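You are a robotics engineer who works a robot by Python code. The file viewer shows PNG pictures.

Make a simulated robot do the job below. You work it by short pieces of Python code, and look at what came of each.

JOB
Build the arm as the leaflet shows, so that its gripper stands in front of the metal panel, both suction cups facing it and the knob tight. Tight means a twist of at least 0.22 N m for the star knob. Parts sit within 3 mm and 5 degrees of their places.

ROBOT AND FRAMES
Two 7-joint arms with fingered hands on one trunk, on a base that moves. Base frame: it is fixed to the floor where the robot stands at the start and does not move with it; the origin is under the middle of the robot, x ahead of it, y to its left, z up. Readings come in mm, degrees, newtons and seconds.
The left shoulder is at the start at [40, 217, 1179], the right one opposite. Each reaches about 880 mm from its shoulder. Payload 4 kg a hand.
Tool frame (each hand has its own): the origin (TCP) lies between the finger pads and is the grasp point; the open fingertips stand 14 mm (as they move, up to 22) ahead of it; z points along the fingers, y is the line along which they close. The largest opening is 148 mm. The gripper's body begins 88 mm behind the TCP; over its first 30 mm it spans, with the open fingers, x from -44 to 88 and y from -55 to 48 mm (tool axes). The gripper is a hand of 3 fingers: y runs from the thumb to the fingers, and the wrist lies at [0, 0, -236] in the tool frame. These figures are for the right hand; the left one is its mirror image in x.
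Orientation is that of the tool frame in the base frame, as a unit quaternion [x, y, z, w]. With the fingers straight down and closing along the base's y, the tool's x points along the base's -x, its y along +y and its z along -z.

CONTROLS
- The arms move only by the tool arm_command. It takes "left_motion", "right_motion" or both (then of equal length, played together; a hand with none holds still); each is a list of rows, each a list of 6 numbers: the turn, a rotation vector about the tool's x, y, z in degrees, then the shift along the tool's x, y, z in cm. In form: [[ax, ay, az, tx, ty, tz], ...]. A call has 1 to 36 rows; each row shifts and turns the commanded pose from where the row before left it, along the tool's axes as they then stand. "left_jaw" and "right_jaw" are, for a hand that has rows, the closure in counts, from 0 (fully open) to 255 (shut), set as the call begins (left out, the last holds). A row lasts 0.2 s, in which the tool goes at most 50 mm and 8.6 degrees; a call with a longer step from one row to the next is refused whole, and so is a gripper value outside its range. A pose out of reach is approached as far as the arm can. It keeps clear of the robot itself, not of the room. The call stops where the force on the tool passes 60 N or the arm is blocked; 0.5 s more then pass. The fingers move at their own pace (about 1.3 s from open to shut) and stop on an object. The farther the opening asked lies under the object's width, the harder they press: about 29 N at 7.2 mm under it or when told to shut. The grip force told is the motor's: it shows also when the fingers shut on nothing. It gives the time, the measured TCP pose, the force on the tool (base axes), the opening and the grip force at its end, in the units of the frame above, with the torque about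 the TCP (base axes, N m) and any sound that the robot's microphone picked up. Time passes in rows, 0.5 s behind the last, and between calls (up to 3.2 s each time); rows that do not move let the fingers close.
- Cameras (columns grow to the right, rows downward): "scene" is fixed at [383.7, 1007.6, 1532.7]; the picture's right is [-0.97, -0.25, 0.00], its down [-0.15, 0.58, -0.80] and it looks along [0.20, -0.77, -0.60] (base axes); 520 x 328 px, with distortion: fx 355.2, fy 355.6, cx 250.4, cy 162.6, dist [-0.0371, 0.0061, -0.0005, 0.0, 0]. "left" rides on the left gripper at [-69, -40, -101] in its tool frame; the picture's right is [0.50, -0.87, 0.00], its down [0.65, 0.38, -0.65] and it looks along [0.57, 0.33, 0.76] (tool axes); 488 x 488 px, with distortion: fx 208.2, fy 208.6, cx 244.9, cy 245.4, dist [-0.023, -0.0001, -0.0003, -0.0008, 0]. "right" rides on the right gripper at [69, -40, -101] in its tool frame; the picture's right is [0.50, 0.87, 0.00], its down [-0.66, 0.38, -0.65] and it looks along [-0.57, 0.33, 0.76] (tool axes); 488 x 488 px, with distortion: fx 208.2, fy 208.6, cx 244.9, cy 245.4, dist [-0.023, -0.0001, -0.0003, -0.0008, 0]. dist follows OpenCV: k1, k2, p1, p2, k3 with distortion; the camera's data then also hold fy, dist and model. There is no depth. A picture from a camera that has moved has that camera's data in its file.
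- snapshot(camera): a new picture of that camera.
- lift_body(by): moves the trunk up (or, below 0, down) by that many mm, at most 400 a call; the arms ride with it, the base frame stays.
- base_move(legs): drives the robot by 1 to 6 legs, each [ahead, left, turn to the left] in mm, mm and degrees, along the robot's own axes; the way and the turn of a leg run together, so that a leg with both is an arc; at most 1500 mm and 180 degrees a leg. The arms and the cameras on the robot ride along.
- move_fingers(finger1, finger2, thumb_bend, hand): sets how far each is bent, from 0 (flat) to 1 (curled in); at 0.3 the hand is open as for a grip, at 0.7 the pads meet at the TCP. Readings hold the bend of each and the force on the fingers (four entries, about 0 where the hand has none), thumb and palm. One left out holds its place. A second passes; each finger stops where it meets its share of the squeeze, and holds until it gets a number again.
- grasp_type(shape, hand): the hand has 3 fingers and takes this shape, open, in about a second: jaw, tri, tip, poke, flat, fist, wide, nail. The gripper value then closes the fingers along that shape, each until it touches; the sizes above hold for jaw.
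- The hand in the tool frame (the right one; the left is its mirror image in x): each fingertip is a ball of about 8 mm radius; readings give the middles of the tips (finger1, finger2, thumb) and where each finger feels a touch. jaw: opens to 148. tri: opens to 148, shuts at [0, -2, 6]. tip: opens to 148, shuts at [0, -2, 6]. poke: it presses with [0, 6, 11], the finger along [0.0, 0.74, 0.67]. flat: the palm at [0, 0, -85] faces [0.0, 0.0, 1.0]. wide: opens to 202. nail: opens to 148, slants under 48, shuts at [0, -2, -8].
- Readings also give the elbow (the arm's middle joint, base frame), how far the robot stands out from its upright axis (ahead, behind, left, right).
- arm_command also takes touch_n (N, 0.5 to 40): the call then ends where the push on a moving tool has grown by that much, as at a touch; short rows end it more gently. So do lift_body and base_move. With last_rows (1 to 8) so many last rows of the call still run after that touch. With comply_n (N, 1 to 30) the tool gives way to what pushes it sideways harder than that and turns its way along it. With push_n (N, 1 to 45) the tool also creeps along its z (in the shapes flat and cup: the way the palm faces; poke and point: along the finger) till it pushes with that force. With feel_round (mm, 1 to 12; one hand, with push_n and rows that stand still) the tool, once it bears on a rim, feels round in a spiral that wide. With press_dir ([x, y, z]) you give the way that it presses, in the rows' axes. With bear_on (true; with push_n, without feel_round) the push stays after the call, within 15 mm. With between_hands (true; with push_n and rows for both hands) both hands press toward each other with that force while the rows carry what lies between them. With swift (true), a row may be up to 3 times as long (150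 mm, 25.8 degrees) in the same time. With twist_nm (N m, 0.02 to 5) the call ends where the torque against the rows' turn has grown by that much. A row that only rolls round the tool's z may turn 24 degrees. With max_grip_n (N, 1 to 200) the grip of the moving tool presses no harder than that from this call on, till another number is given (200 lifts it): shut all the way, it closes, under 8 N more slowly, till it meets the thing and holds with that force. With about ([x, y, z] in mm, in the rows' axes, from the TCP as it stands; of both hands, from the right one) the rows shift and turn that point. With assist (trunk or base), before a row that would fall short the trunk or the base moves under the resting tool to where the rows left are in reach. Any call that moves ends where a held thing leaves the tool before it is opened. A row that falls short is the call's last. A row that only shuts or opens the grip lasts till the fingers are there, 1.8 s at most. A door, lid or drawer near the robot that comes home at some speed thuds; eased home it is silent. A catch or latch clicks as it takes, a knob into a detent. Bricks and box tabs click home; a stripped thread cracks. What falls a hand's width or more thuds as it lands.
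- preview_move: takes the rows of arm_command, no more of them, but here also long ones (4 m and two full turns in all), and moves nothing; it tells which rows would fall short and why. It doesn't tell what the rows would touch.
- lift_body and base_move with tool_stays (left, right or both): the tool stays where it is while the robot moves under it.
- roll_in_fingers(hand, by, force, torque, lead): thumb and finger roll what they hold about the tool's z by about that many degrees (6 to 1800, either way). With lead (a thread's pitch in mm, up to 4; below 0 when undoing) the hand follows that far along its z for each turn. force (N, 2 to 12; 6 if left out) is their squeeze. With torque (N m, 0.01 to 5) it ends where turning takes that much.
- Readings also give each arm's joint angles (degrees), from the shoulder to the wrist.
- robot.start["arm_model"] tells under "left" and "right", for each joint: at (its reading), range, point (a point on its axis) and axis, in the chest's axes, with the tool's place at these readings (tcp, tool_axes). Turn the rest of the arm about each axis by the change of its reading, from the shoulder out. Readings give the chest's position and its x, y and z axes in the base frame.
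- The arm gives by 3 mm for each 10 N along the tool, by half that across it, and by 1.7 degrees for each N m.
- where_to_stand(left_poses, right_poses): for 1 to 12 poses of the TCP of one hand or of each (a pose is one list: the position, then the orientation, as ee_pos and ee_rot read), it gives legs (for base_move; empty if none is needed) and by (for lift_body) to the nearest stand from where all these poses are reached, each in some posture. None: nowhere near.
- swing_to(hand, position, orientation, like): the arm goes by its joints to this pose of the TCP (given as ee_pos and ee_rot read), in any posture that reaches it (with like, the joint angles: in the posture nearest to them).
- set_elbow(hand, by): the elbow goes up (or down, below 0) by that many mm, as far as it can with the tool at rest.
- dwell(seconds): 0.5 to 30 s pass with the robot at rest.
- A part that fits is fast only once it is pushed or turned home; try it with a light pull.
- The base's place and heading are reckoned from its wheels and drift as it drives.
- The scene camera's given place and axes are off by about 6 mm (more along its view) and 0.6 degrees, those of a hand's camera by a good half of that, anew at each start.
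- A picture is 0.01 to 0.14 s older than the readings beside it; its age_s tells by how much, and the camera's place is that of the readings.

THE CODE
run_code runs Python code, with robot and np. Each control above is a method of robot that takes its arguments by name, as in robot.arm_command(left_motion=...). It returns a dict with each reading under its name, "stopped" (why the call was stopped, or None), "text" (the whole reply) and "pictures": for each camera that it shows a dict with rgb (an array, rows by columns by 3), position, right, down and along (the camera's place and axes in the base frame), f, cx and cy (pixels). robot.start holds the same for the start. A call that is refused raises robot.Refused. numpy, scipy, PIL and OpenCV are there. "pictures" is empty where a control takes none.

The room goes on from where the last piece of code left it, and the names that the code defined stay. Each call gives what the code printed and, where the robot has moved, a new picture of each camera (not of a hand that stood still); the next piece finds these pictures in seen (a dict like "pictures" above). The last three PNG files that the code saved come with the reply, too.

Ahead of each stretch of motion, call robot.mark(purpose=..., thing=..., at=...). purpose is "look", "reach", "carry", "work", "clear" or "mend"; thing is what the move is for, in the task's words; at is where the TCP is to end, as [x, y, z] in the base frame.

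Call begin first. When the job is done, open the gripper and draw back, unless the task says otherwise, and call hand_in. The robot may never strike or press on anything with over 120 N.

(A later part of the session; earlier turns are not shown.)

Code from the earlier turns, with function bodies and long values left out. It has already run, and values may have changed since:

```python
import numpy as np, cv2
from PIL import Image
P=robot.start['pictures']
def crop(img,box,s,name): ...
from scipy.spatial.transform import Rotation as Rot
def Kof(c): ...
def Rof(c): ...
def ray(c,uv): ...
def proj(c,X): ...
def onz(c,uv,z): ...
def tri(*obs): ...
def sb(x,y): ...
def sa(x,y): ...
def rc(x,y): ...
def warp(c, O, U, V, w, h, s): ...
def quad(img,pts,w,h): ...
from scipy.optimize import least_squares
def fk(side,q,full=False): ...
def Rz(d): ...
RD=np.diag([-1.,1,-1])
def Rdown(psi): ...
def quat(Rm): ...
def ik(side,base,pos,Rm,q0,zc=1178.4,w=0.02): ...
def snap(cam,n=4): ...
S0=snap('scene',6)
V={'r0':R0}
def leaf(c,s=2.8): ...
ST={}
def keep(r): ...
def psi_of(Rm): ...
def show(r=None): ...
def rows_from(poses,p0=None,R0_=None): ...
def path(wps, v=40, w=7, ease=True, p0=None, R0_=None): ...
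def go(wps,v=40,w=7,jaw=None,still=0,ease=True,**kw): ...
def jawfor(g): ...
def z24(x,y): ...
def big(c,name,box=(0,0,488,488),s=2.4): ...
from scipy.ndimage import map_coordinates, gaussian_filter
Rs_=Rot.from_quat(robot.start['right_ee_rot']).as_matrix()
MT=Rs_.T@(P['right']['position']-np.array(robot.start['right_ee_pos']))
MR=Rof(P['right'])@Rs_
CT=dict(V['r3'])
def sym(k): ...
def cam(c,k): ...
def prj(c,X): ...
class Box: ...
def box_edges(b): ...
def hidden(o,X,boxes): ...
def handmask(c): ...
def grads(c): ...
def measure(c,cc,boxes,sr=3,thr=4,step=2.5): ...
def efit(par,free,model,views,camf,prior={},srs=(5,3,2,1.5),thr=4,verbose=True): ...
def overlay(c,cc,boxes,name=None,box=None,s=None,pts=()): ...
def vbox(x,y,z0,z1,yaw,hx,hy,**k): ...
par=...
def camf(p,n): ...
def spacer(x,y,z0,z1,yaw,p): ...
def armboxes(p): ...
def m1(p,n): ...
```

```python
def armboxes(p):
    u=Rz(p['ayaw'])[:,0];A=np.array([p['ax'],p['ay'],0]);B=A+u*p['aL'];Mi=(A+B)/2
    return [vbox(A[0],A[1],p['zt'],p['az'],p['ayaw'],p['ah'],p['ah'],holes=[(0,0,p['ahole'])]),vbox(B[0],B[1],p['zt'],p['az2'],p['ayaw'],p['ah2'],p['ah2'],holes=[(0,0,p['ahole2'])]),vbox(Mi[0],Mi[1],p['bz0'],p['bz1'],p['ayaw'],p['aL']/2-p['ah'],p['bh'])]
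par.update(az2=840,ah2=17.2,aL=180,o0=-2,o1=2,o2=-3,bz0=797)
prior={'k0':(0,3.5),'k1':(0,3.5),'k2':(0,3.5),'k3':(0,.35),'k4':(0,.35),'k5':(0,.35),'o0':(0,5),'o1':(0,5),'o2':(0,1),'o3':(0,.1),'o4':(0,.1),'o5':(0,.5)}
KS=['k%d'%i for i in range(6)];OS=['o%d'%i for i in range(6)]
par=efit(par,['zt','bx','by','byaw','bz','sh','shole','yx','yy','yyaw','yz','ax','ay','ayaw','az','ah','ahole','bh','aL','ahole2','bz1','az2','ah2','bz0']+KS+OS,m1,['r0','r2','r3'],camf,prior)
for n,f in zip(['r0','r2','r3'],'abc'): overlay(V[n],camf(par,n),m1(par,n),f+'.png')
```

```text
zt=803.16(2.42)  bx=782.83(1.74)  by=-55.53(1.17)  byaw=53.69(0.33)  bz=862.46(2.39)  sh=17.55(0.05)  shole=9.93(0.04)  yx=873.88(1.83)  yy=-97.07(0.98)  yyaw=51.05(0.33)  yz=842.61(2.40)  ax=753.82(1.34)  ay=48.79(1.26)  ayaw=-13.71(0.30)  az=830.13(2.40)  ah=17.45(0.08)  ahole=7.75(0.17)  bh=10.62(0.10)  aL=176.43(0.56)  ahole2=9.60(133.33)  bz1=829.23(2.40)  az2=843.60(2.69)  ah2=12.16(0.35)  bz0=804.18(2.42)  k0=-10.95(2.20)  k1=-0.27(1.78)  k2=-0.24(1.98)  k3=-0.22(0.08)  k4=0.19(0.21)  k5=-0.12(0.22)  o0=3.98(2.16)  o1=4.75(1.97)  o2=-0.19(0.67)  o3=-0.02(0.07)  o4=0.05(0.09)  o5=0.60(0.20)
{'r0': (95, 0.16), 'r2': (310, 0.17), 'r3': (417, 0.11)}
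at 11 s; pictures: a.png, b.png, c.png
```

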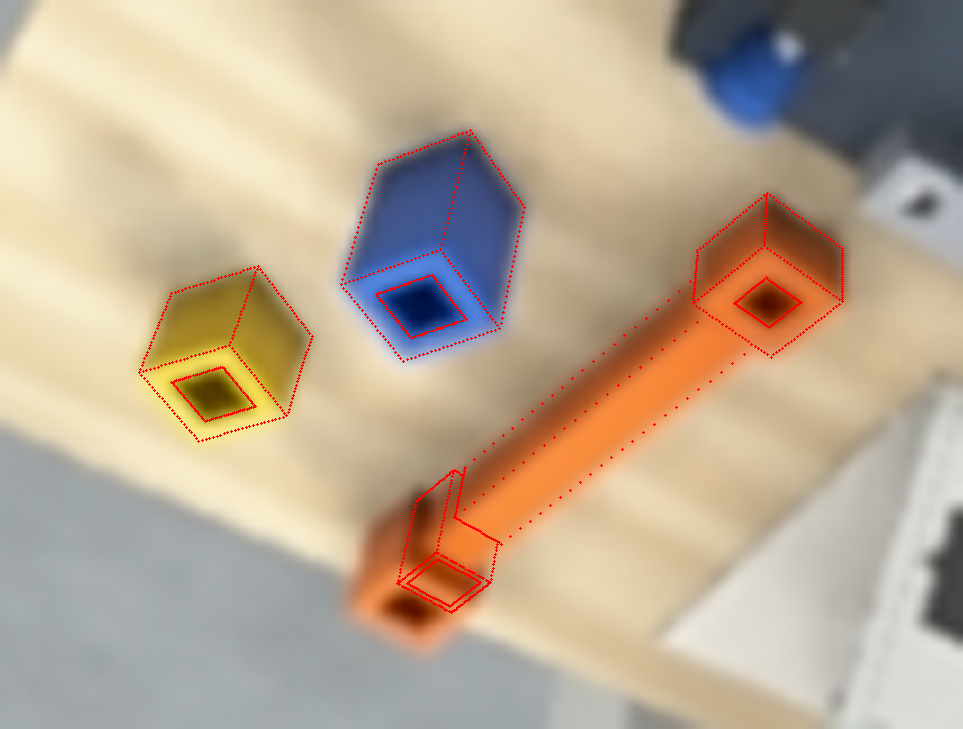

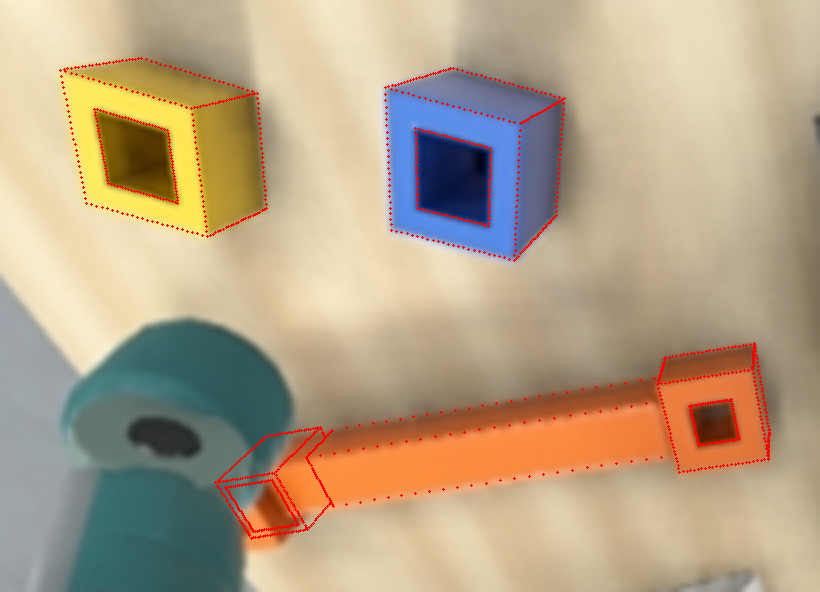

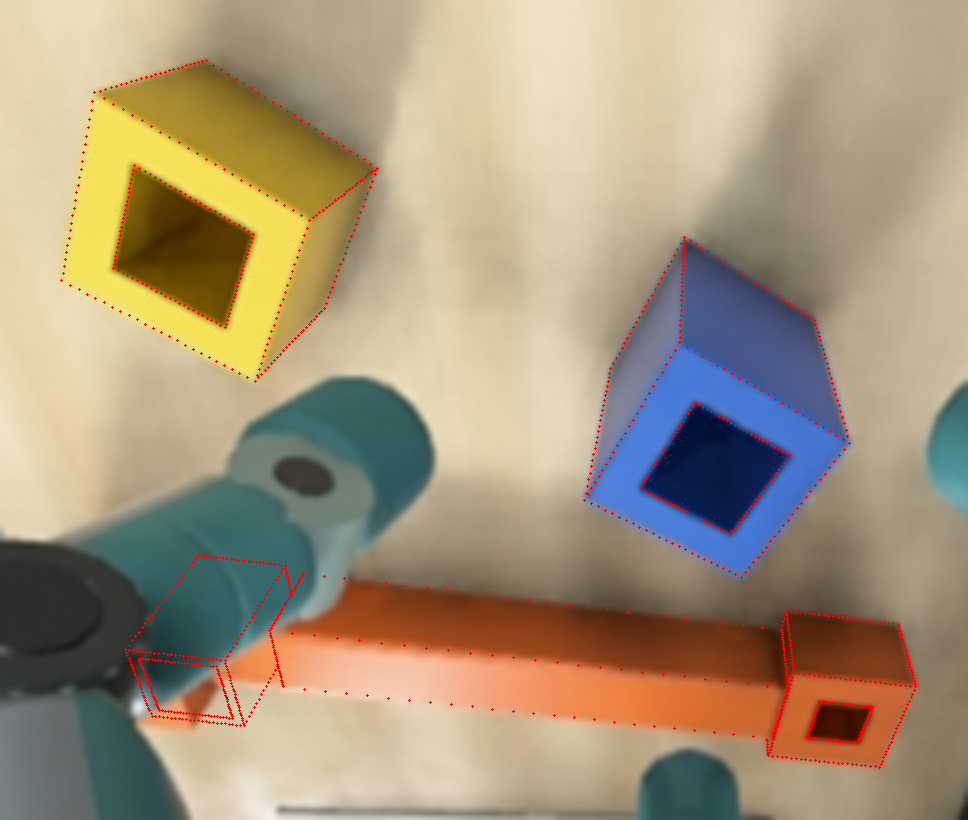

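```python
def camf(p,n):
    c=V[n];cc=cam(c,np.array([p['k%d'%i] for i in range(6)])) if 'tips' in c else dict(c)
    o=np.array([p.get(n+'_%d'%i,0) for i in range(6)])
    Q=Rot.from_rotvec(np.radians(o[3:])).as_matrix();cc['position']=cc['position']+o[:3];cc['right'],cc['down'],cc['along']=Rof(cc)@Q.T
    return cc
def vpar(p,n,st=1.0,sr=0.15,sz=None,syaw=None):
    ks=[n+'_%d'%i for i in range(6)]
    for k,s in zip(ks,[st,st,sz or st,sr,sr,syaw or sr]): p.setdefault(k,0.);prior[k]=(0,s)
    return ks
prior={'k0':(0,.7),'k1':(0,2.5),'k2':(0,2.5),'k3':(0,.35),'k4':(0,.35),'k5':(0,.35)}
for k in KS: par[k]=0
par.update(zt=800,bx=773,by=-50,bz=860,yx=868,yy=-93,yz=838,ax=743,ay=54,az=827,bz1=826,bz0=801,aL=190,az2=841,ah2=17.4,ahole2=9.9,ayaw=-13.3)
VP=vpar(par,'r0',5,.15,1,.5)+vpar(par,'r2')+vpar(par,'r3');par.update(r0_0=-2,r0_1=2)
par=efit(par,['zt','bx','by','byaw','bz','sh','shole','yx','yy','yyaw','yz','ax','ay','ayaw','az','ah','ahole','bh','aL','bz1','az2','bz0']+KS+VP,m1,['r0','r2','r3'],camf,prior,srs=(6,4,3,2,1.5))
for n,f in zip(['r0','r3'],'abc'): overlay(V[n],camf(par,n),m1(par,n),f+'.png')
```

```text
zt=802.61(2.26)  bx=772.51(0.96)  by=-52.43(2.90)  byaw=53.65(0.33)  bz=862.23(2.07)  sh=17.56(0.10)  shole=9.94(0.06)  yx=863.65(1.18)  yy=-94.04(3.11)  yyaw=50.99(0.33)  yz=842.18(2.14)  ax=743.56(1.20)  ay=52.30(2.90)  ayaw=-13.60(0.30)  az=829.48(2.18)  ah=17.50(0.12)  ahole=7.78(0.17)  bh=10.59(0.12)  aL=198.07(1.21)  bz1=828.33(2.19)  az2=837.89(2.54)  bz0=803.05(2.28)  k0=-0.10(0.49)  k1=-0.28(1.64)  k2=-0.24(1.65)  k3=-0.22(0.12)  k4=0.17(0.20)  k5=-0.12(0.22)  r0_0=-0.85(2.13)  r0_1=-0.26(2.62)  r0_2=-0.05(0.65)  r0_3=-0.06(0.12)  r0_4=0.07(0.11)  r0_5=0.45(0.18)  r2_0=-0.30(0.66)  r2_1=-1.77(2.50)  r2_2=0.19(0.58)  r2_3=0.14(0.13)  r2_4=0.01(0.08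)  r2_5=0.01(0.09)  r3_0=0.35(0.71)  r3_1=2.24(2.68)  r3_2=-0.13(0.62)  r3_3=-0.03(0.09)  r3_4=-0.03(0.08)  r3_5=-0.08(0.09)
{'r0': (108, 0.16), 'r2': (306, 0.16), 'r3': (409, 0.12)}
at 11 s; pictures: a.png, b.png
```

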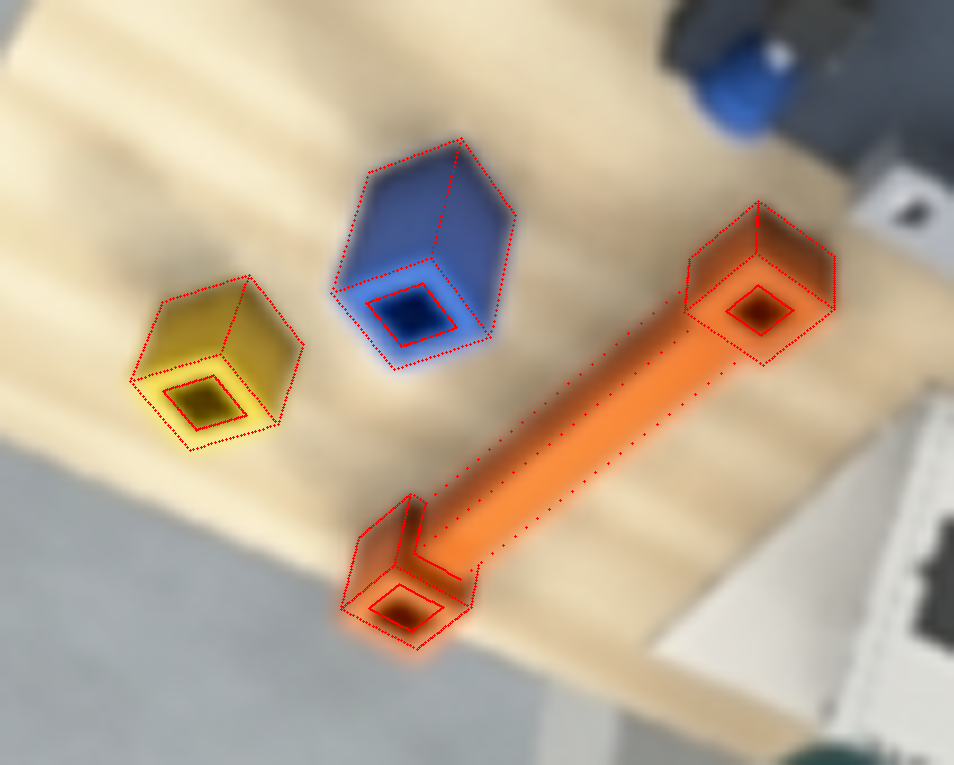

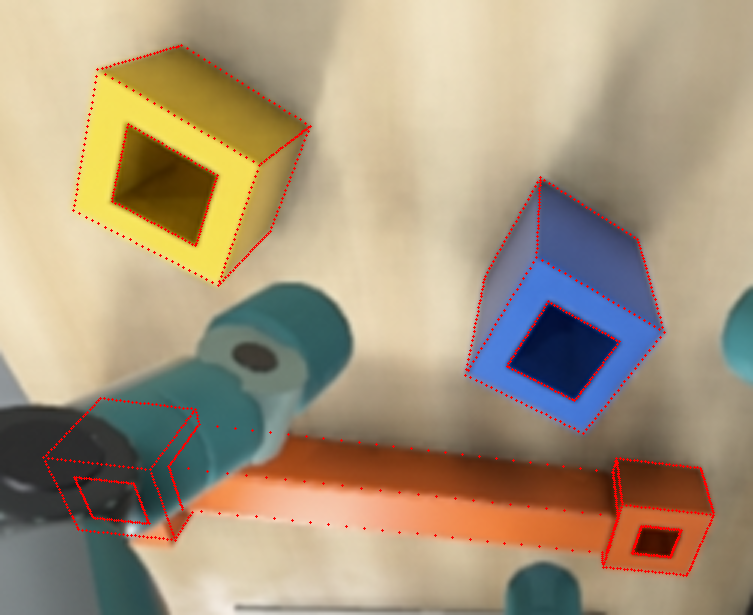

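```python
go([((771,-53.8,850),Rdown(53.7))],v=16)
r=keep(robot.arm_command(right_motion=[[0]*6]*3,right_jaw=255));show()
print(r['text'])
def shot(n,k=4):
    V[n]=snap('right',k);V[n]['tips']=ST['r']['right_fingertips'];V[n]['p']=ST['p'].copy();V[n]['R']=ST['R'].copy();return V[n]
shot('r4');big(V['r4'],'a.png',(120,130,370,380),4)
```

```text
t 12.7 stop None p [771.4, -53.1, 848.5] psi 53.75 z [-0.05  0.1 ] F [0.1, -0.5, -0.6] T [0.01, -0.01, -0.02] gap 83.8 gf 0.0 [0.0, 0.0, 0.1, 0.0, 0.1, 0.1] q [96.9, 81.3, -116.6, 78.4, -109.0, 83.9, 33.7] tips [[42.4, 24.8, 6.0], [-42.1, 25.3, 5.9], [-1.2, -49.9, 5.8]]
["right joints allow a turn about the tool's z of: [140.0, -200.0]"]
t 15.4 stop None p [771.5, -52.9, 848.1] psi 53.75 z [-0.05  0.1 ] F [-0.3, -0.4, 0.1] T [0.0, -0.01, 0.0] gap 35.8 gf 20.8 [15.6, 15.4, 0.0, 0.0, 14.0, 0.1] q [96.8, 81.3, -116.6, 78.5, -109.0, 83.8, 33.8] tips [[25.3, 13.6, 4.3], [-20.2, 9.7, 5.1], [-0.4, -20.3, 4.1]]
["right joints allow a turn about the tool's z of: [140.0, -200.0]"]
t: 15.4
left_ee_pos: [344.9, 672.4, 1224.8]
left_ee_rot: [-0.223, 0.975, 0.0, -0.001]
left_force: [-0.4, 0.4, -0.3]
left_mean force: [0.03, -0.1, -0.04]
left_ft_torque: [0.0, -0.01, -0.03]
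left_finger_gap: 148.0
left_finger_force: 0.1
left_shape: jaw
left_bend: [0.3, 0.3, 0.3]
left_finger forces: [0.1, 0.0, 0.0, 0.1, 0.1, 0.0]
left_fingertips: [[-71.0, 40.8, 6.5], [71.0, 40.7, 6.5], [-0.2, -82.1, 6.5]]
left_joint angles: [140.9, 47.8, -96.5, 117.6, -89.9, 126.8, -62.3]
left_elbow: [143.1, 853.1, 1385.7]
right_ee_pos: [771.5, -52.9, 848.1]
right_ee_rot: [-0.452, 0.892, 0.001, 0.0]
right_force: [-0.3, -0.4, 0.1]
right_mean force: [-0.07, -0.18, -0.25]
right_ft_torque: [0.0, -0.01, 0.0]
right_finger_gap: 35.8
right_finger_force: 20.8
right_shape: jaw
right_bend: [0.59, 0.62, 0.62]
right_finger forces: [15.6, 15.4, 0.0, 0.0, 14.0, 0.1]
right_fingertips: [[25.3, 13.6, 4.3], [-20.2, 9.7, 5.1], [-0.4, -20.3, 4.1]]
right_touch: [[20.1, 13.2, 5.7], [-15.4, 9.9, 4.3], [0.1, -14.4, 3.4]]
right_joint angles: [96.8, 81.3, -116.6, 78.5, -109.0, 83.8, 33.8]
right_elbow: [513.0, -121.4, 1174.9]
right joints allow a turn about the tool's z of: [140.0, -200.0]
trunk travel left (down, up): [-350.0, 156.0]
robot x, y, heading: [155.0, 343.2, 25.4]
stands out: [444.0, 276.0, 532.0, 717.0]
chest position: [158.0, 342.7, 1178.6]
chest axes: [[0.9016, 0.4325, -0.0032], [-0.4325, 0.9016, 0.0014], [0.0035, 0.0001, 1.0]]
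at 15 s; pictures: scene, right, a.png
```

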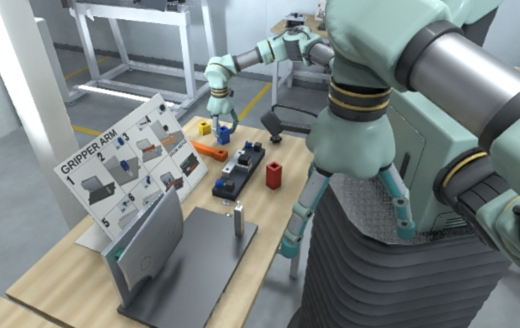

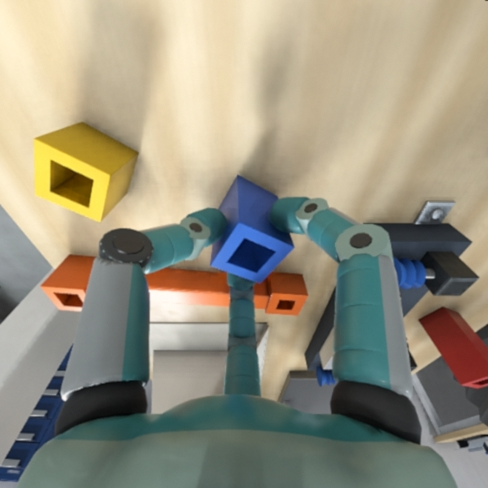

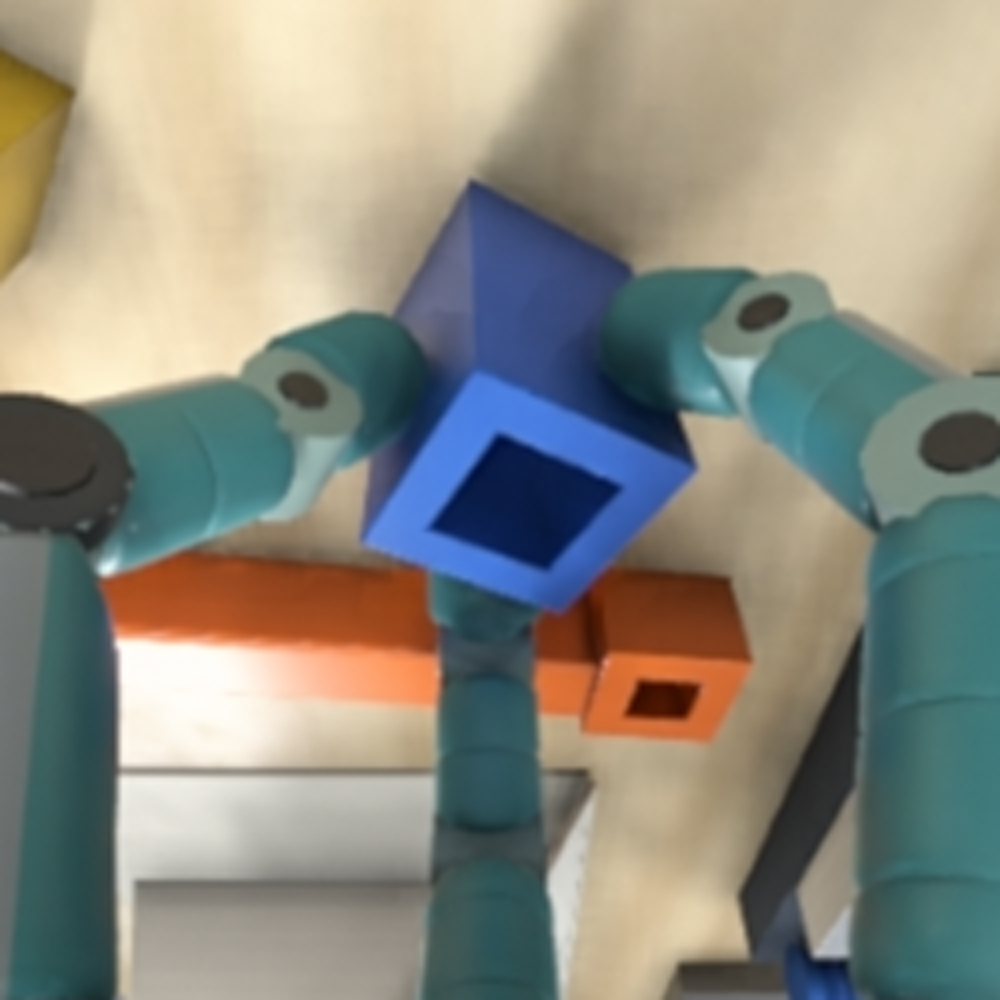

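```python
robot.mark(purpose='carry',thing='blue spacer onto the post',at=[579,390,858])
go([((770,-50,900),Rdown(54)),((715,80,1010),Rdown(63)),((579,390,1045),Rdown(83.3))],v=40,still=1)
shot('r5');big(V['r5'],'a.png',(120,70,370,320),4);big(V['r5'],'b.png')
```

```text
t 19.0 stop stopped in row 16 (right hand): the held thing left the tool; the commanded pose is now the measured one p [610.3, 319.6, 1045.3] psi 79.13 z [-0.02 -0.16] F [-0.2, -0.1, -0.1] T [0.02, 0.03, -0.01] gap 12.9 gf 28.8 [0.0, 0.0, 0.0, 0.0, 0.0, 0.0] q [109.5, 48.9, -94.5, 121.9, -110.8, 112.5, 72.5] tips [[6.2, 4.0, -1.2], [-5.7, 4.4, 0.7], [0.7, -5.4, -0.4]]
["right joints allow a turn about the tool's z of: [130.0, -240.0]", 'heard: thud', 'stopped in row 16 (right hand): the held thing left the tool; the commanded pose is now the measured one']
at 20 s; pictures: scene, right, a.png, b.png
```

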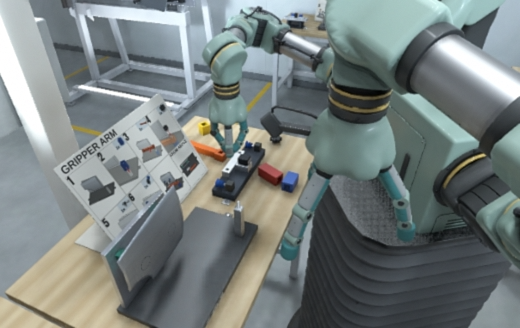

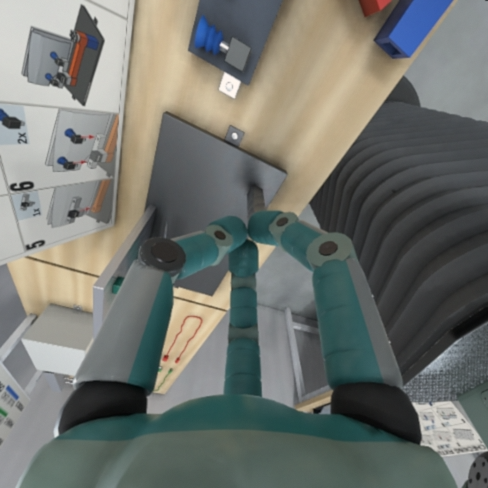

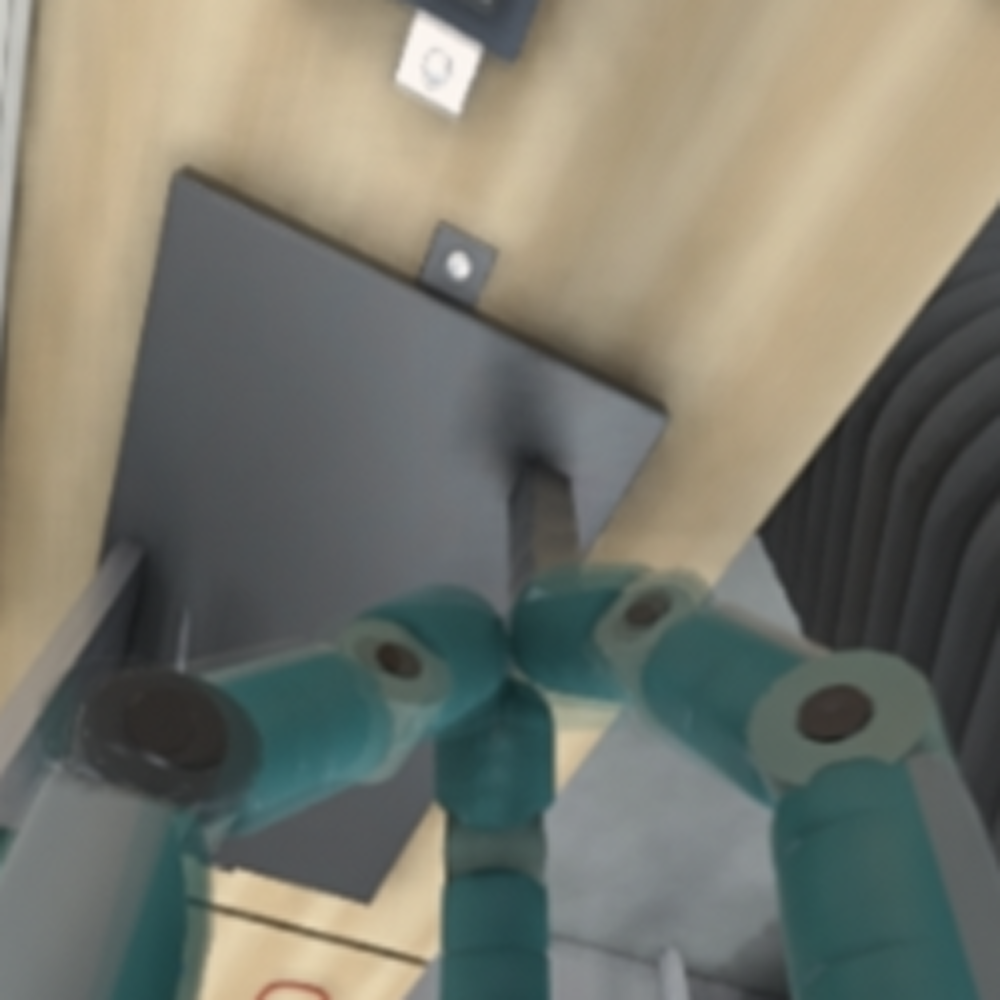

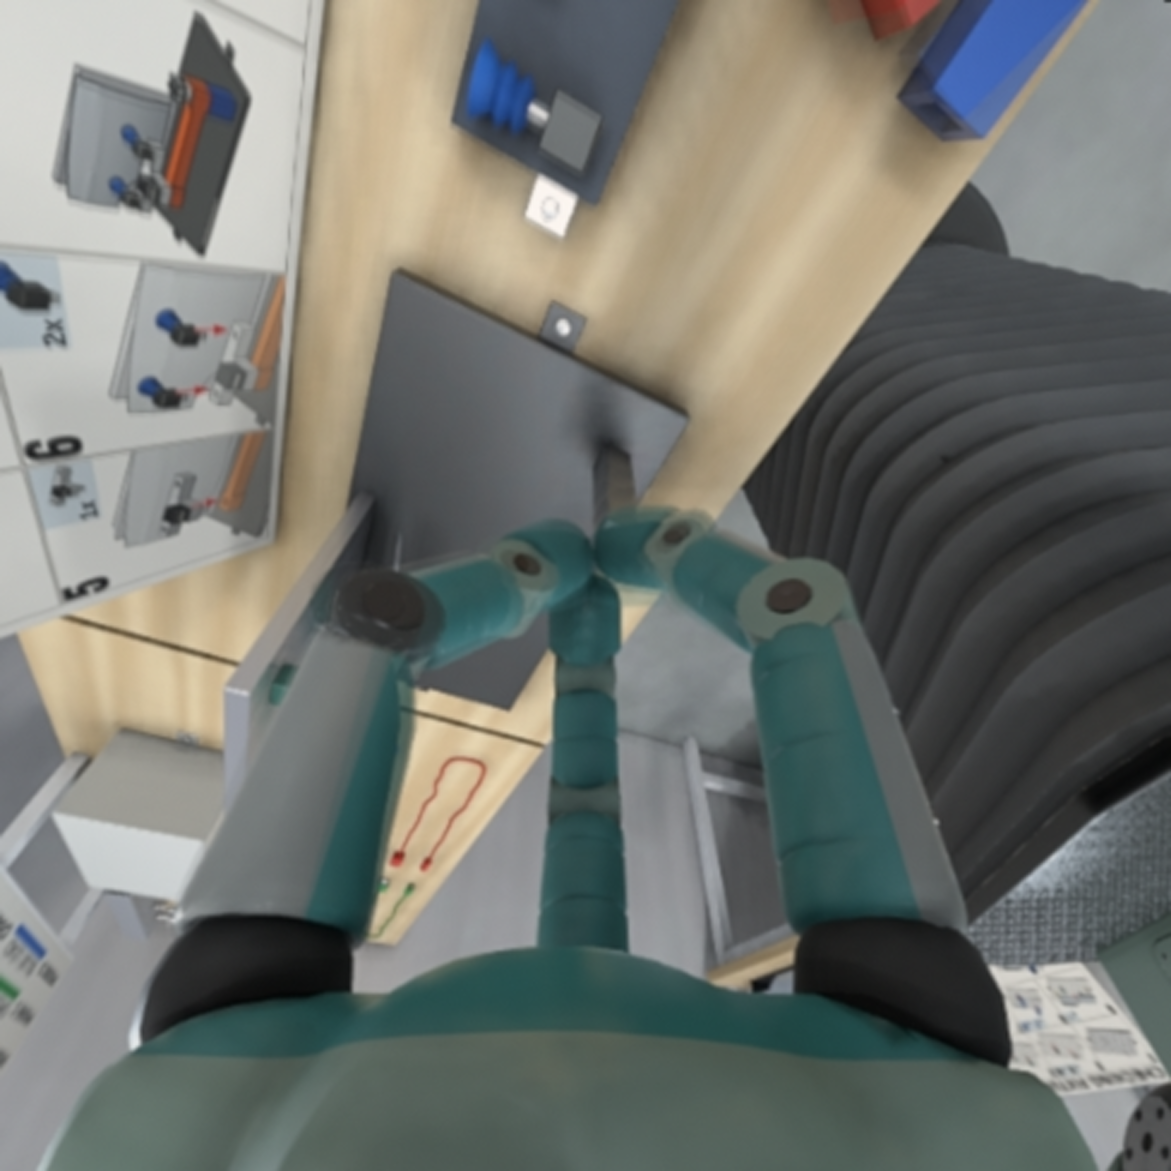

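```python
keep(robot.dwell(seconds=0.5));show()
shot('r5');S2=snap('scene',6);V['s2']=S2
crop(S2['rgb'],(190,110,330,230),8,'a.png')
Image.fromarray(warp(V['r5'],(720,340,820),(0,-1,0),(-1,0,0),300,330,3)).save('b.png')
Image.fromarray(np.vstack([warp(S0,(720,340,820),(0,-1,0),(-1,0,0),480,330,2),warp(S2,(720,340,820),(0,-1,0),(-1,0,0),480,330,2)])).save('c.png')
```

```text
t 20.0 stop None p [610.3, 321.4, 1043.6] psi 79.13 z [ 0.06 -0.25] F [0.3, -0.5, -0.3] T [-0.01, 0.01, -0.02] gap 0.0 gf 19.5 [0.0, 0.0, 0.0, 0.0, 0.0, 0.0] q [109.5, 48.8, -94.6, 121.9, -110.8, 112.6, 72.5] tips [[8.0, 5.2, 7.6], [-6.8, 4.3, 7.8], [0.3, -6.0, 6.4]]
at 20 s; pictures: scene, a.png, b.png, c.png
```

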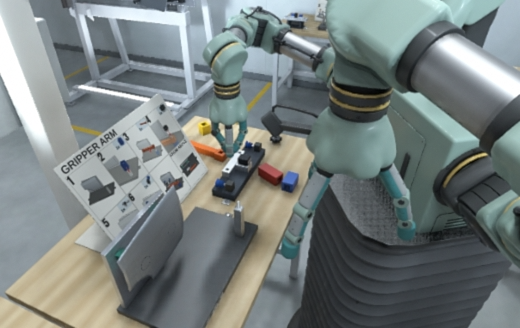

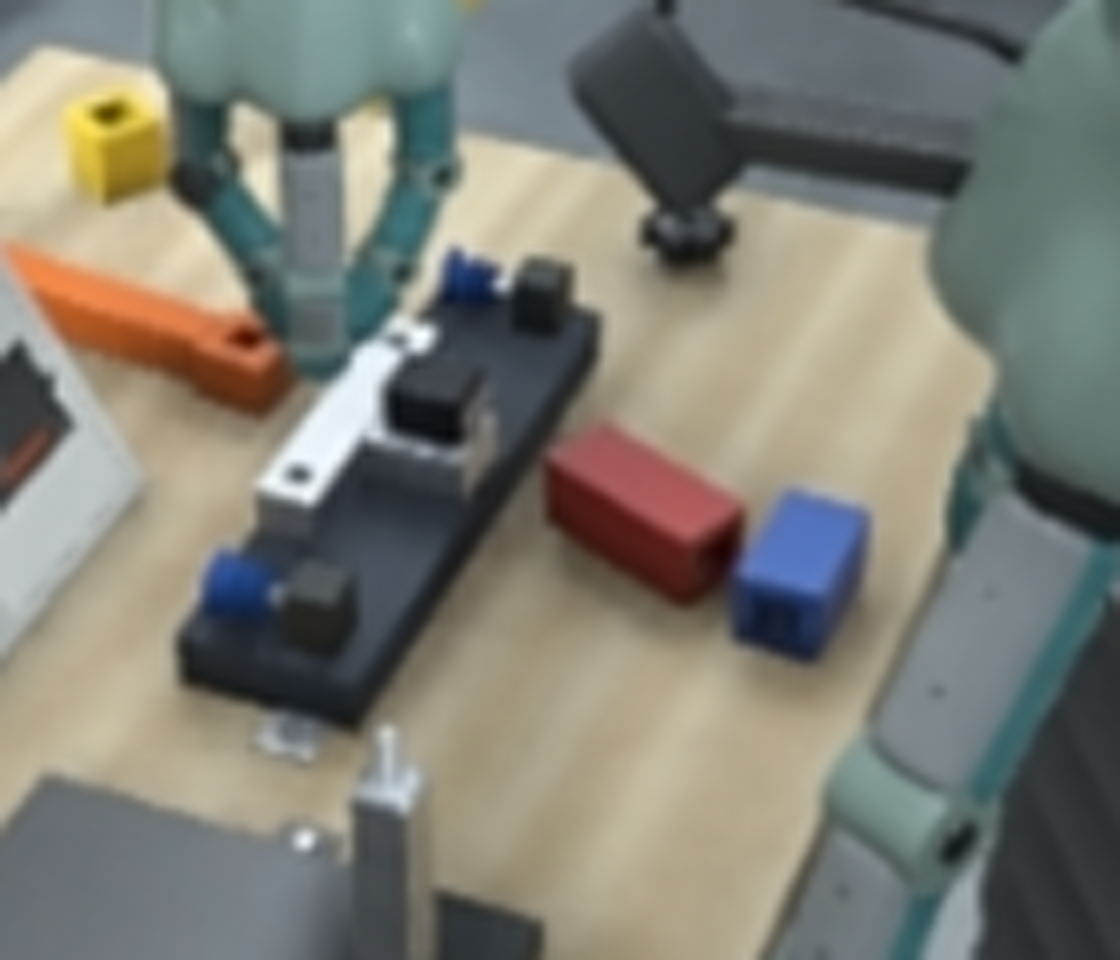

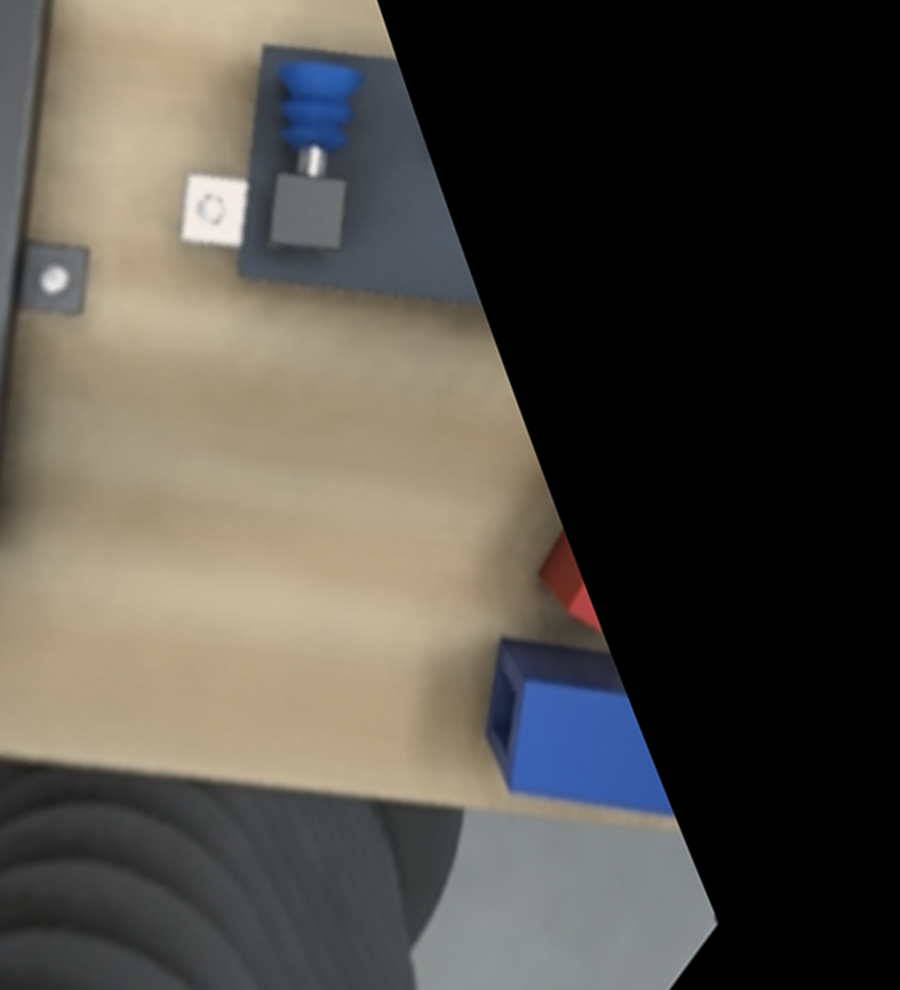

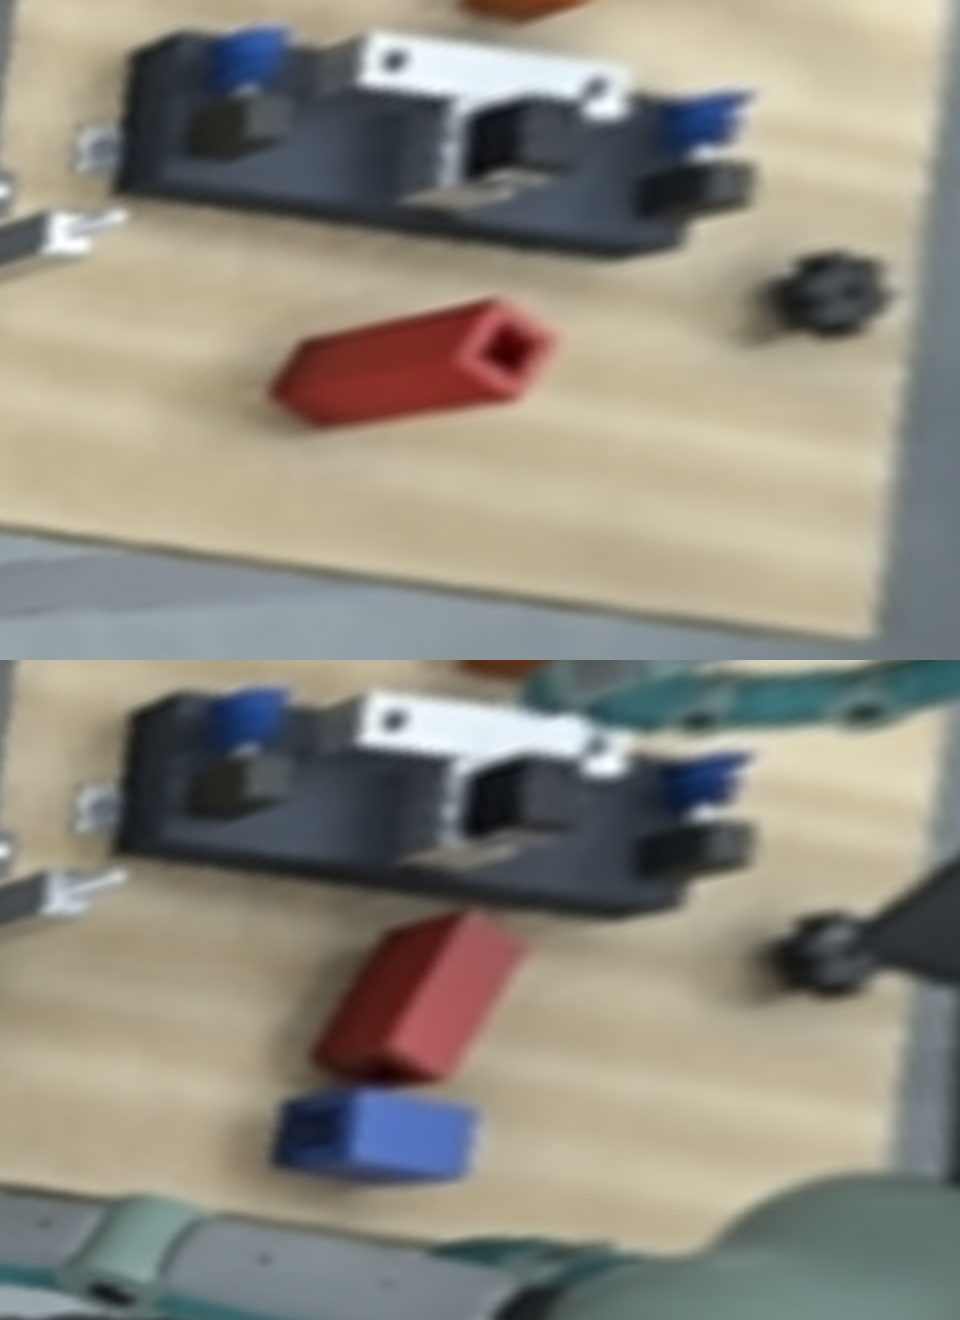

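```python
par0=dict(par)
def toolcam(n):
    c=dict(V[n]);c.pop('_g',None);c['position']=MT.copy();c['right'],c['down'],c['along']=MR;V[n+'t']=c;return n+'t'
def tbox(p,pre,h,holes=(),R0_=RD):
    Q=Rot.from_rotvec(np.radians([p[pre+'rx'],p[pre+'ry'],p[pre+'rz']])).as_matrix()
    return Box((p[pre+'x'],p[pre+'y'],p[pre+'z']),Q@R0_,h,holes=holes)
n=toolcam('r4')
par.update(hx=2,hy=2,hz=16,hrx=0,hry=0,hrz=0)
mh=lambda p,n:[tbox(p,'h',(17.65,17.65,30),[(0,0,10)])]
par=efit(par,['hx','hy','hz','hrx','hry','hrz'],mh,[n],camf,prior,srs=(6,4,2,1.5))
a=overlay(V[n],camf(par,n),mh(par,n),'a.png')
big(V['r5'],'b.png',(340,0,470,80),8)
Image.fromarray(leaf(V['r5'])).save('c.png')
```

```text
hx=-0.52(0.11)  hy=3.46(0.07)  hz=16.40(0.19)  hrx=2.05(0.10)  hry=-1.03(0.10)  hrz=0.03(0.15)
{'r4t': (126, 0.14)}
at 20 s; pictures: a.png, b.png, c.png
```

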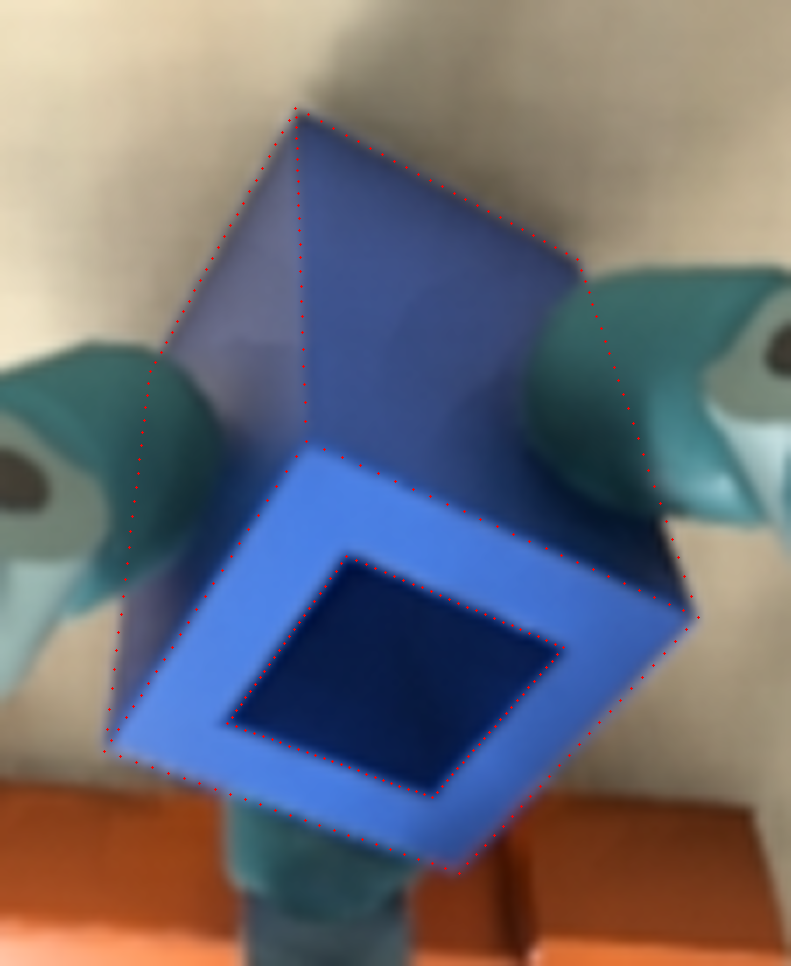

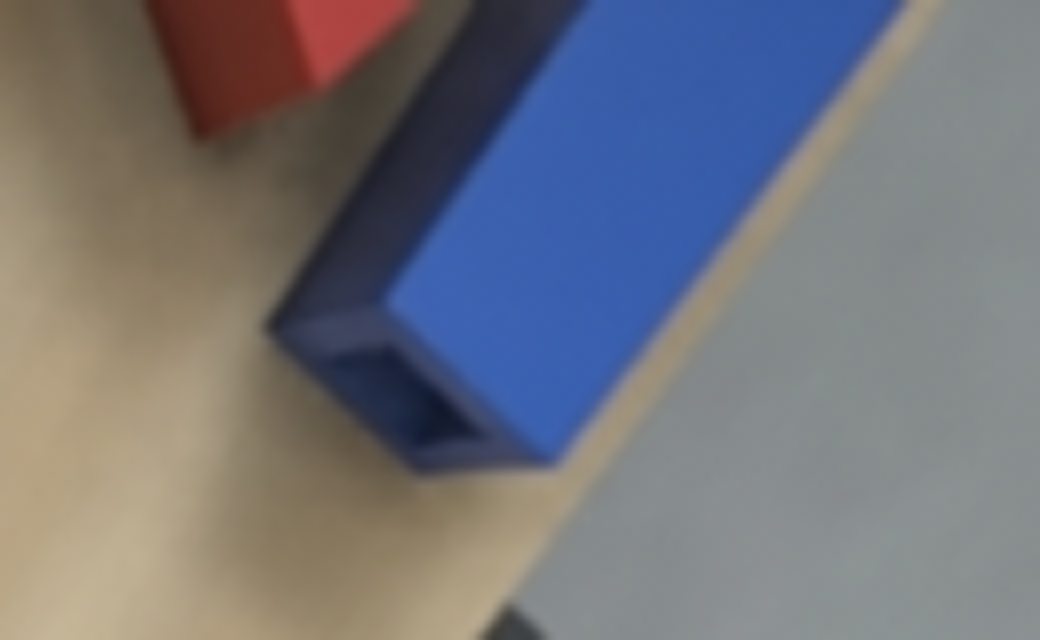

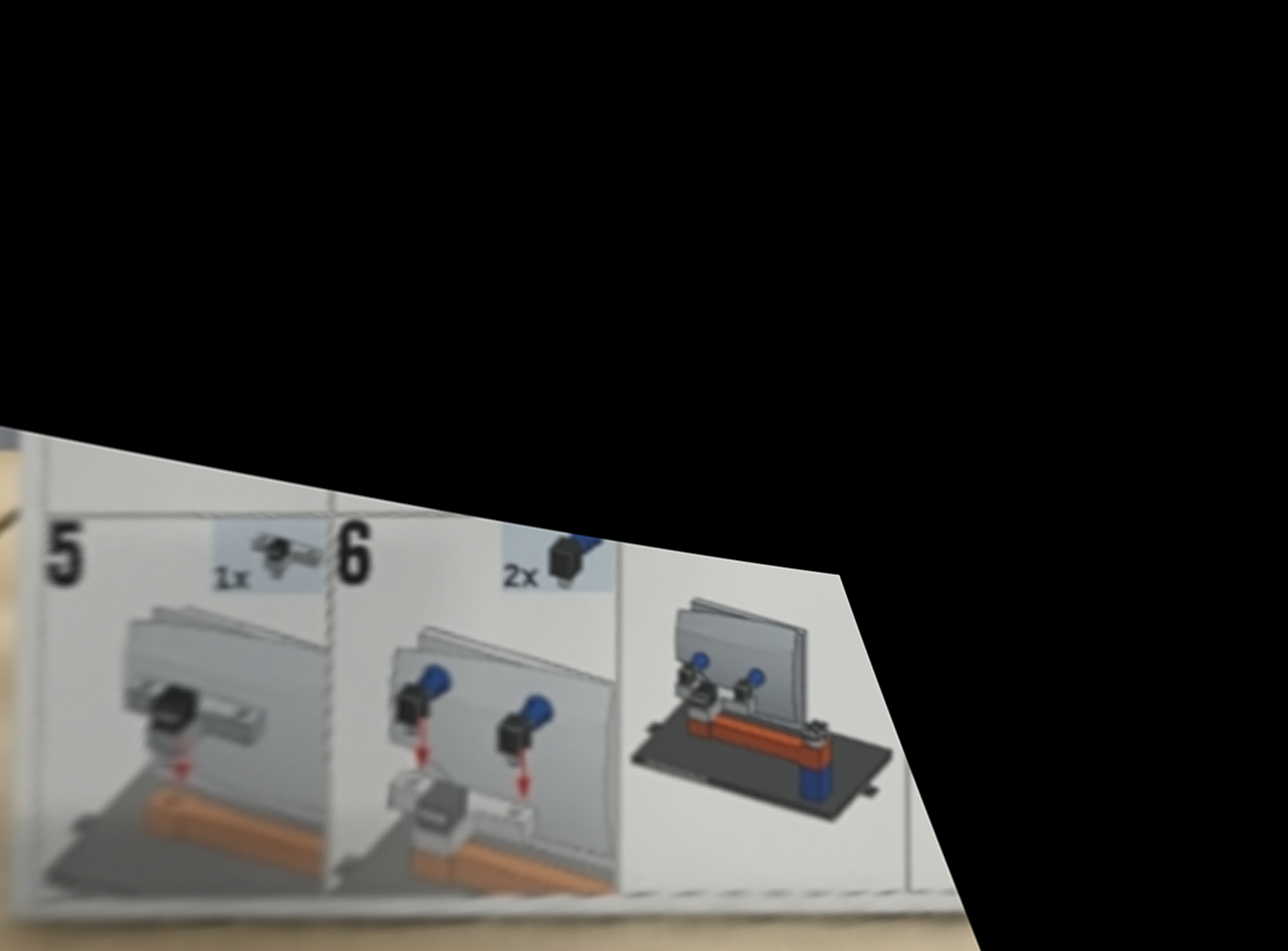

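```python
def Ry(d): return Rot.from_euler('y',d,degrees=True).as_matrix()
def Rx(d): return Rot.from_euler('x',d,degrees=True).as_matrix()
k_=MR@np.array([2.6,-0.65,0]);par.update(k0=k_[0],k1=k_[1],k2=k_[2])
for i in range(3): prior['k%d'%i]=(k_[i],1.0)
BASE=(155,343,25.4)
def chk(wps,q=None,v=40):
    q=np.array(ST['r']['right_joint angles'] if q is None else q,float)
    for p,Q in path(wps,v):
        q,e,el=ik('right',BASE,p,Q,q)
    print(q.round(0),round(e,1),el.round(0));return q
wp=[((561,107,925),Rdown(150)@Ry(-12))]
print(robot.preview_move(right_motion=rows_from(path(wp)))['text'])
wp2=wp+[((561,107,828),Rdown(150)@Ry(-12)),((550,80,930),Rdown(170)@Ry(10)),((545,-10,900),Rdown(235)@Ry(78)),((545,-10,865),Rdown(235)@Ry(78))]
for i in range(1,6): chk(wp2[:i])
print(robot.preview_move(right_motion=rows_from(wp2))['text'])
robot.mark(purpose='mend',thing='red spacer that was knocked over',at=[561,107,828])
go(wp,jaw=jawfor(92),still=1)
shot('r6');big(V['r6'],'a.png')
Image.fromarray(warp(V['r6'],(720,280,838),(0,-1,0),(-1,0,0),300,300,3.5)).save('b.png')
```

```text
every row is in reach
right fingertips at the last pose, as now bent (base frame): [[564.0, 97.0, 917.0], [551.0, 105.0, 919.0], [562.0, 110.0, 919.0]]
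[ 103.   91. -108.  131. -114.  103.  -28.] 0.0 [ 461. -157. 1175.]
[  93.   87. -120.  127. -116.   80.  -19.] 0.0 [ 482. -145. 1167.]
[  69.   98.  -76.  144. -131.   99.  -38.] 23.5 [ 423. -175. 1194.]
[  92.  129. -138.  104. -157.  -60.  -31.] 0.0 [ 217. -196. 1148.]
[  98.  127. -146.   99. -155.  -62.  -35.] 0.0 [ 231. -195. 1126.]
Traceback (most recent call last):
  File "code19", line 16, in <module>
    print(robot.preview_move(right_motion=rows_from(wp2))['text'])
                                          ~~~~~~~~~^^^^^
  File "code7", line 18, in rows_from
    rows.append(list(np.degrees(Rot.from_matrix(Rm.T@Q).as_rotvec()))+list(Rm.T@(q-p)/10));p,Rm=q,Q
                                                                                 ~^~
TypeError: unsupported operand type(s) for -: 'tuple' and 'tuple'
at 20 s; pictures: scene
```

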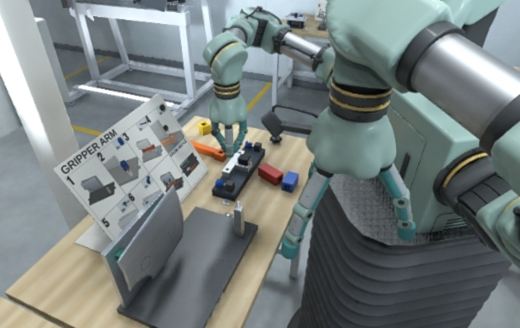

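```python
def rows_from(poses,p0=None,R0_=None):
    p=ST['p'] if p0 is None else p0;Rm=ST['R'] if R0_ is None else R0_;rows=[]
    for q,Q in poses:
        q=np.array(q,float);rows.append(list(np.degrees(Rot.from_matrix(Rm.T@Q).as_rotvec()))+list(Rm.T@(q-p)/10));p,Rm=q,Q
    return [[round(float(x),4) for x in r_] for r_ in rows]
def trace(wps,q,p0,R0_,every=2,pr=True):
    q=np.array(q,float);L=[]
    for p,Q in path(wps,p0=np.array(p0,float),R0_=R0_):
        q,e,el=ik('right',BASE,p,Q,q);L.append(np.r_[q,e,el])
    L=np.array(L)
    if pr: print(L[::every].round(0));print(L[-1].round(0))
    return L
qp=[93,87,-120,127,-116,80,-19];Rp=Rdown(150)@Ry(-12)
for beta,pl in [(55,(545,-10)),(25,(545,-10)),(85,(520,30)),(110,(520,30)),(0,(545,-30))]:
    wps=[((561,100,900),Rp),((pl[0]+10,pl[1]+10,930),Rdown((beta+180+150)/2)@Ry(25)),((pl[0],pl[1],890),Rdown(beta+180)@Ry(78))]
    L=trace(wps,qp,(561,107,828),Rp,pr=False)
    print(beta,'end',L[-1].round(0),'min|j6|',np.abs(L[:,5]).min().round(0),'maxj4',L[:,3].max().round(0),'minj5',L[:,4].min().round(0),'err',L[:,7].max().round(1),'maxstep',np.abs(np.diff(L[:,:7],axis=0)).max().round(0))
    print(robot.preview_move(right_motion=rows_from([((561,107,925),Rp),((561,107,828),Rp)]+wps))['text'])
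```

```text
55 end [ 122.  147. -121.  117.  -75.   63. -172.   81.  163. -138. 1008.] min|j6| 45.0 maxj4 144.0 minj5 -134.0 err 80.6 maxstep 18.0
right hand would fall short: row 4, 5 (row 4: joint 4 at its end (1 is at the shoulder); short by 45.0 mm and 24.0 degrees; another posture of the arm reaches the last pose; with assist the robot looks for a place from which the rows are in reach)
right fingertips at the last pose, as now bent (base frame): [[553.0, -9.0, 897.0], [551.0, -10.0, 882.0], [543.0, -4.0, 889.0]]
25 end [  97.  144. -146.  123. -130.  -28.  -76.    0.  130. -164. 1119.] min|j6| 4.0 maxj4 144.0 minj5 -164.0 err 30.5 maxstep 36.0
right hand would fall short: row 4, 5 (row 4: joint 4 at its end (1 is at the shoulder); short by 49.0 mm and 22.0 degrees; another posture of the arm reaches the last pose; with assist the robot looks for a place from which the rows are in reach)
right fingertips at the last pose, as now bent (base frame): [[554.0, -14.0, 897.0], [552.0, -14.0, 882.0], [548.0, -4.0, 889.0]]
85 end [  27.  100. -104.   94. -129.  -91.  -48.    0.  420. -176. 1206.] min|j6| 12.0 maxj4 144.0 minj5 -130.0 err 27.0 maxstep 28.0
right hand would fall short: row 4, 5 (row 4: joint 4 at its end (1 is at the shoulder); short by 42.0 mm and 39.0 degrees; another posture of the arm reaches the last pose; with assist the robot looks for a place from which the rows are in reach)
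right fingertips at the last pose, as now bent (base frame): [[525.0, 35.0, 897.0], [524.0, 33.0, 882.0], [514.0, 35.0, 889.0]]
110 end [ 147.  136. -129.  123.  -90.  109. -172.  194.  293. -131.  962.] min|j6| 50.0 maxj4 144.0 minj5 -127.0 err 193.6 maxstep 27.0
right hand would fall short: row 4, 5 (row 4: joint 4 at its end (1 is at the shoulder); short by 38.0 mm and 40.0 degrees; another posture of the arm reaches the last pose; with assist the robot looks for a place from which the rows are in reach)
right fingertips at the last pose, as now bent (base frame): [[521.0, 37.0, 897.0], [521.0, 35.0, 882.0], [511.0, 32.0, 889.0]]
0 end [ 106.  147. -132.  129. -164.    9.  -48.   99.  126. -152. 1079.] min|j6| 9.0 maxj4 144.0 minj5 -164.0 err 98.5 maxstep 21.0
right hand would fall short: row 4, 5 (row 4: joint 4 at its end (1 is at the shoulder); short by 56.0 mm and 18.0 degrees; another posture of the arm reaches the last pose; with assist the robot looks for a place from which the rows are in reach)
right fingertips at the last pose, as now bent (base frame): [[553.0, -38.0, 897.0], [551.0, -37.0, 882.0], [551.0, -27.0, 889.0]]
at 20 s; pictures: scene
```

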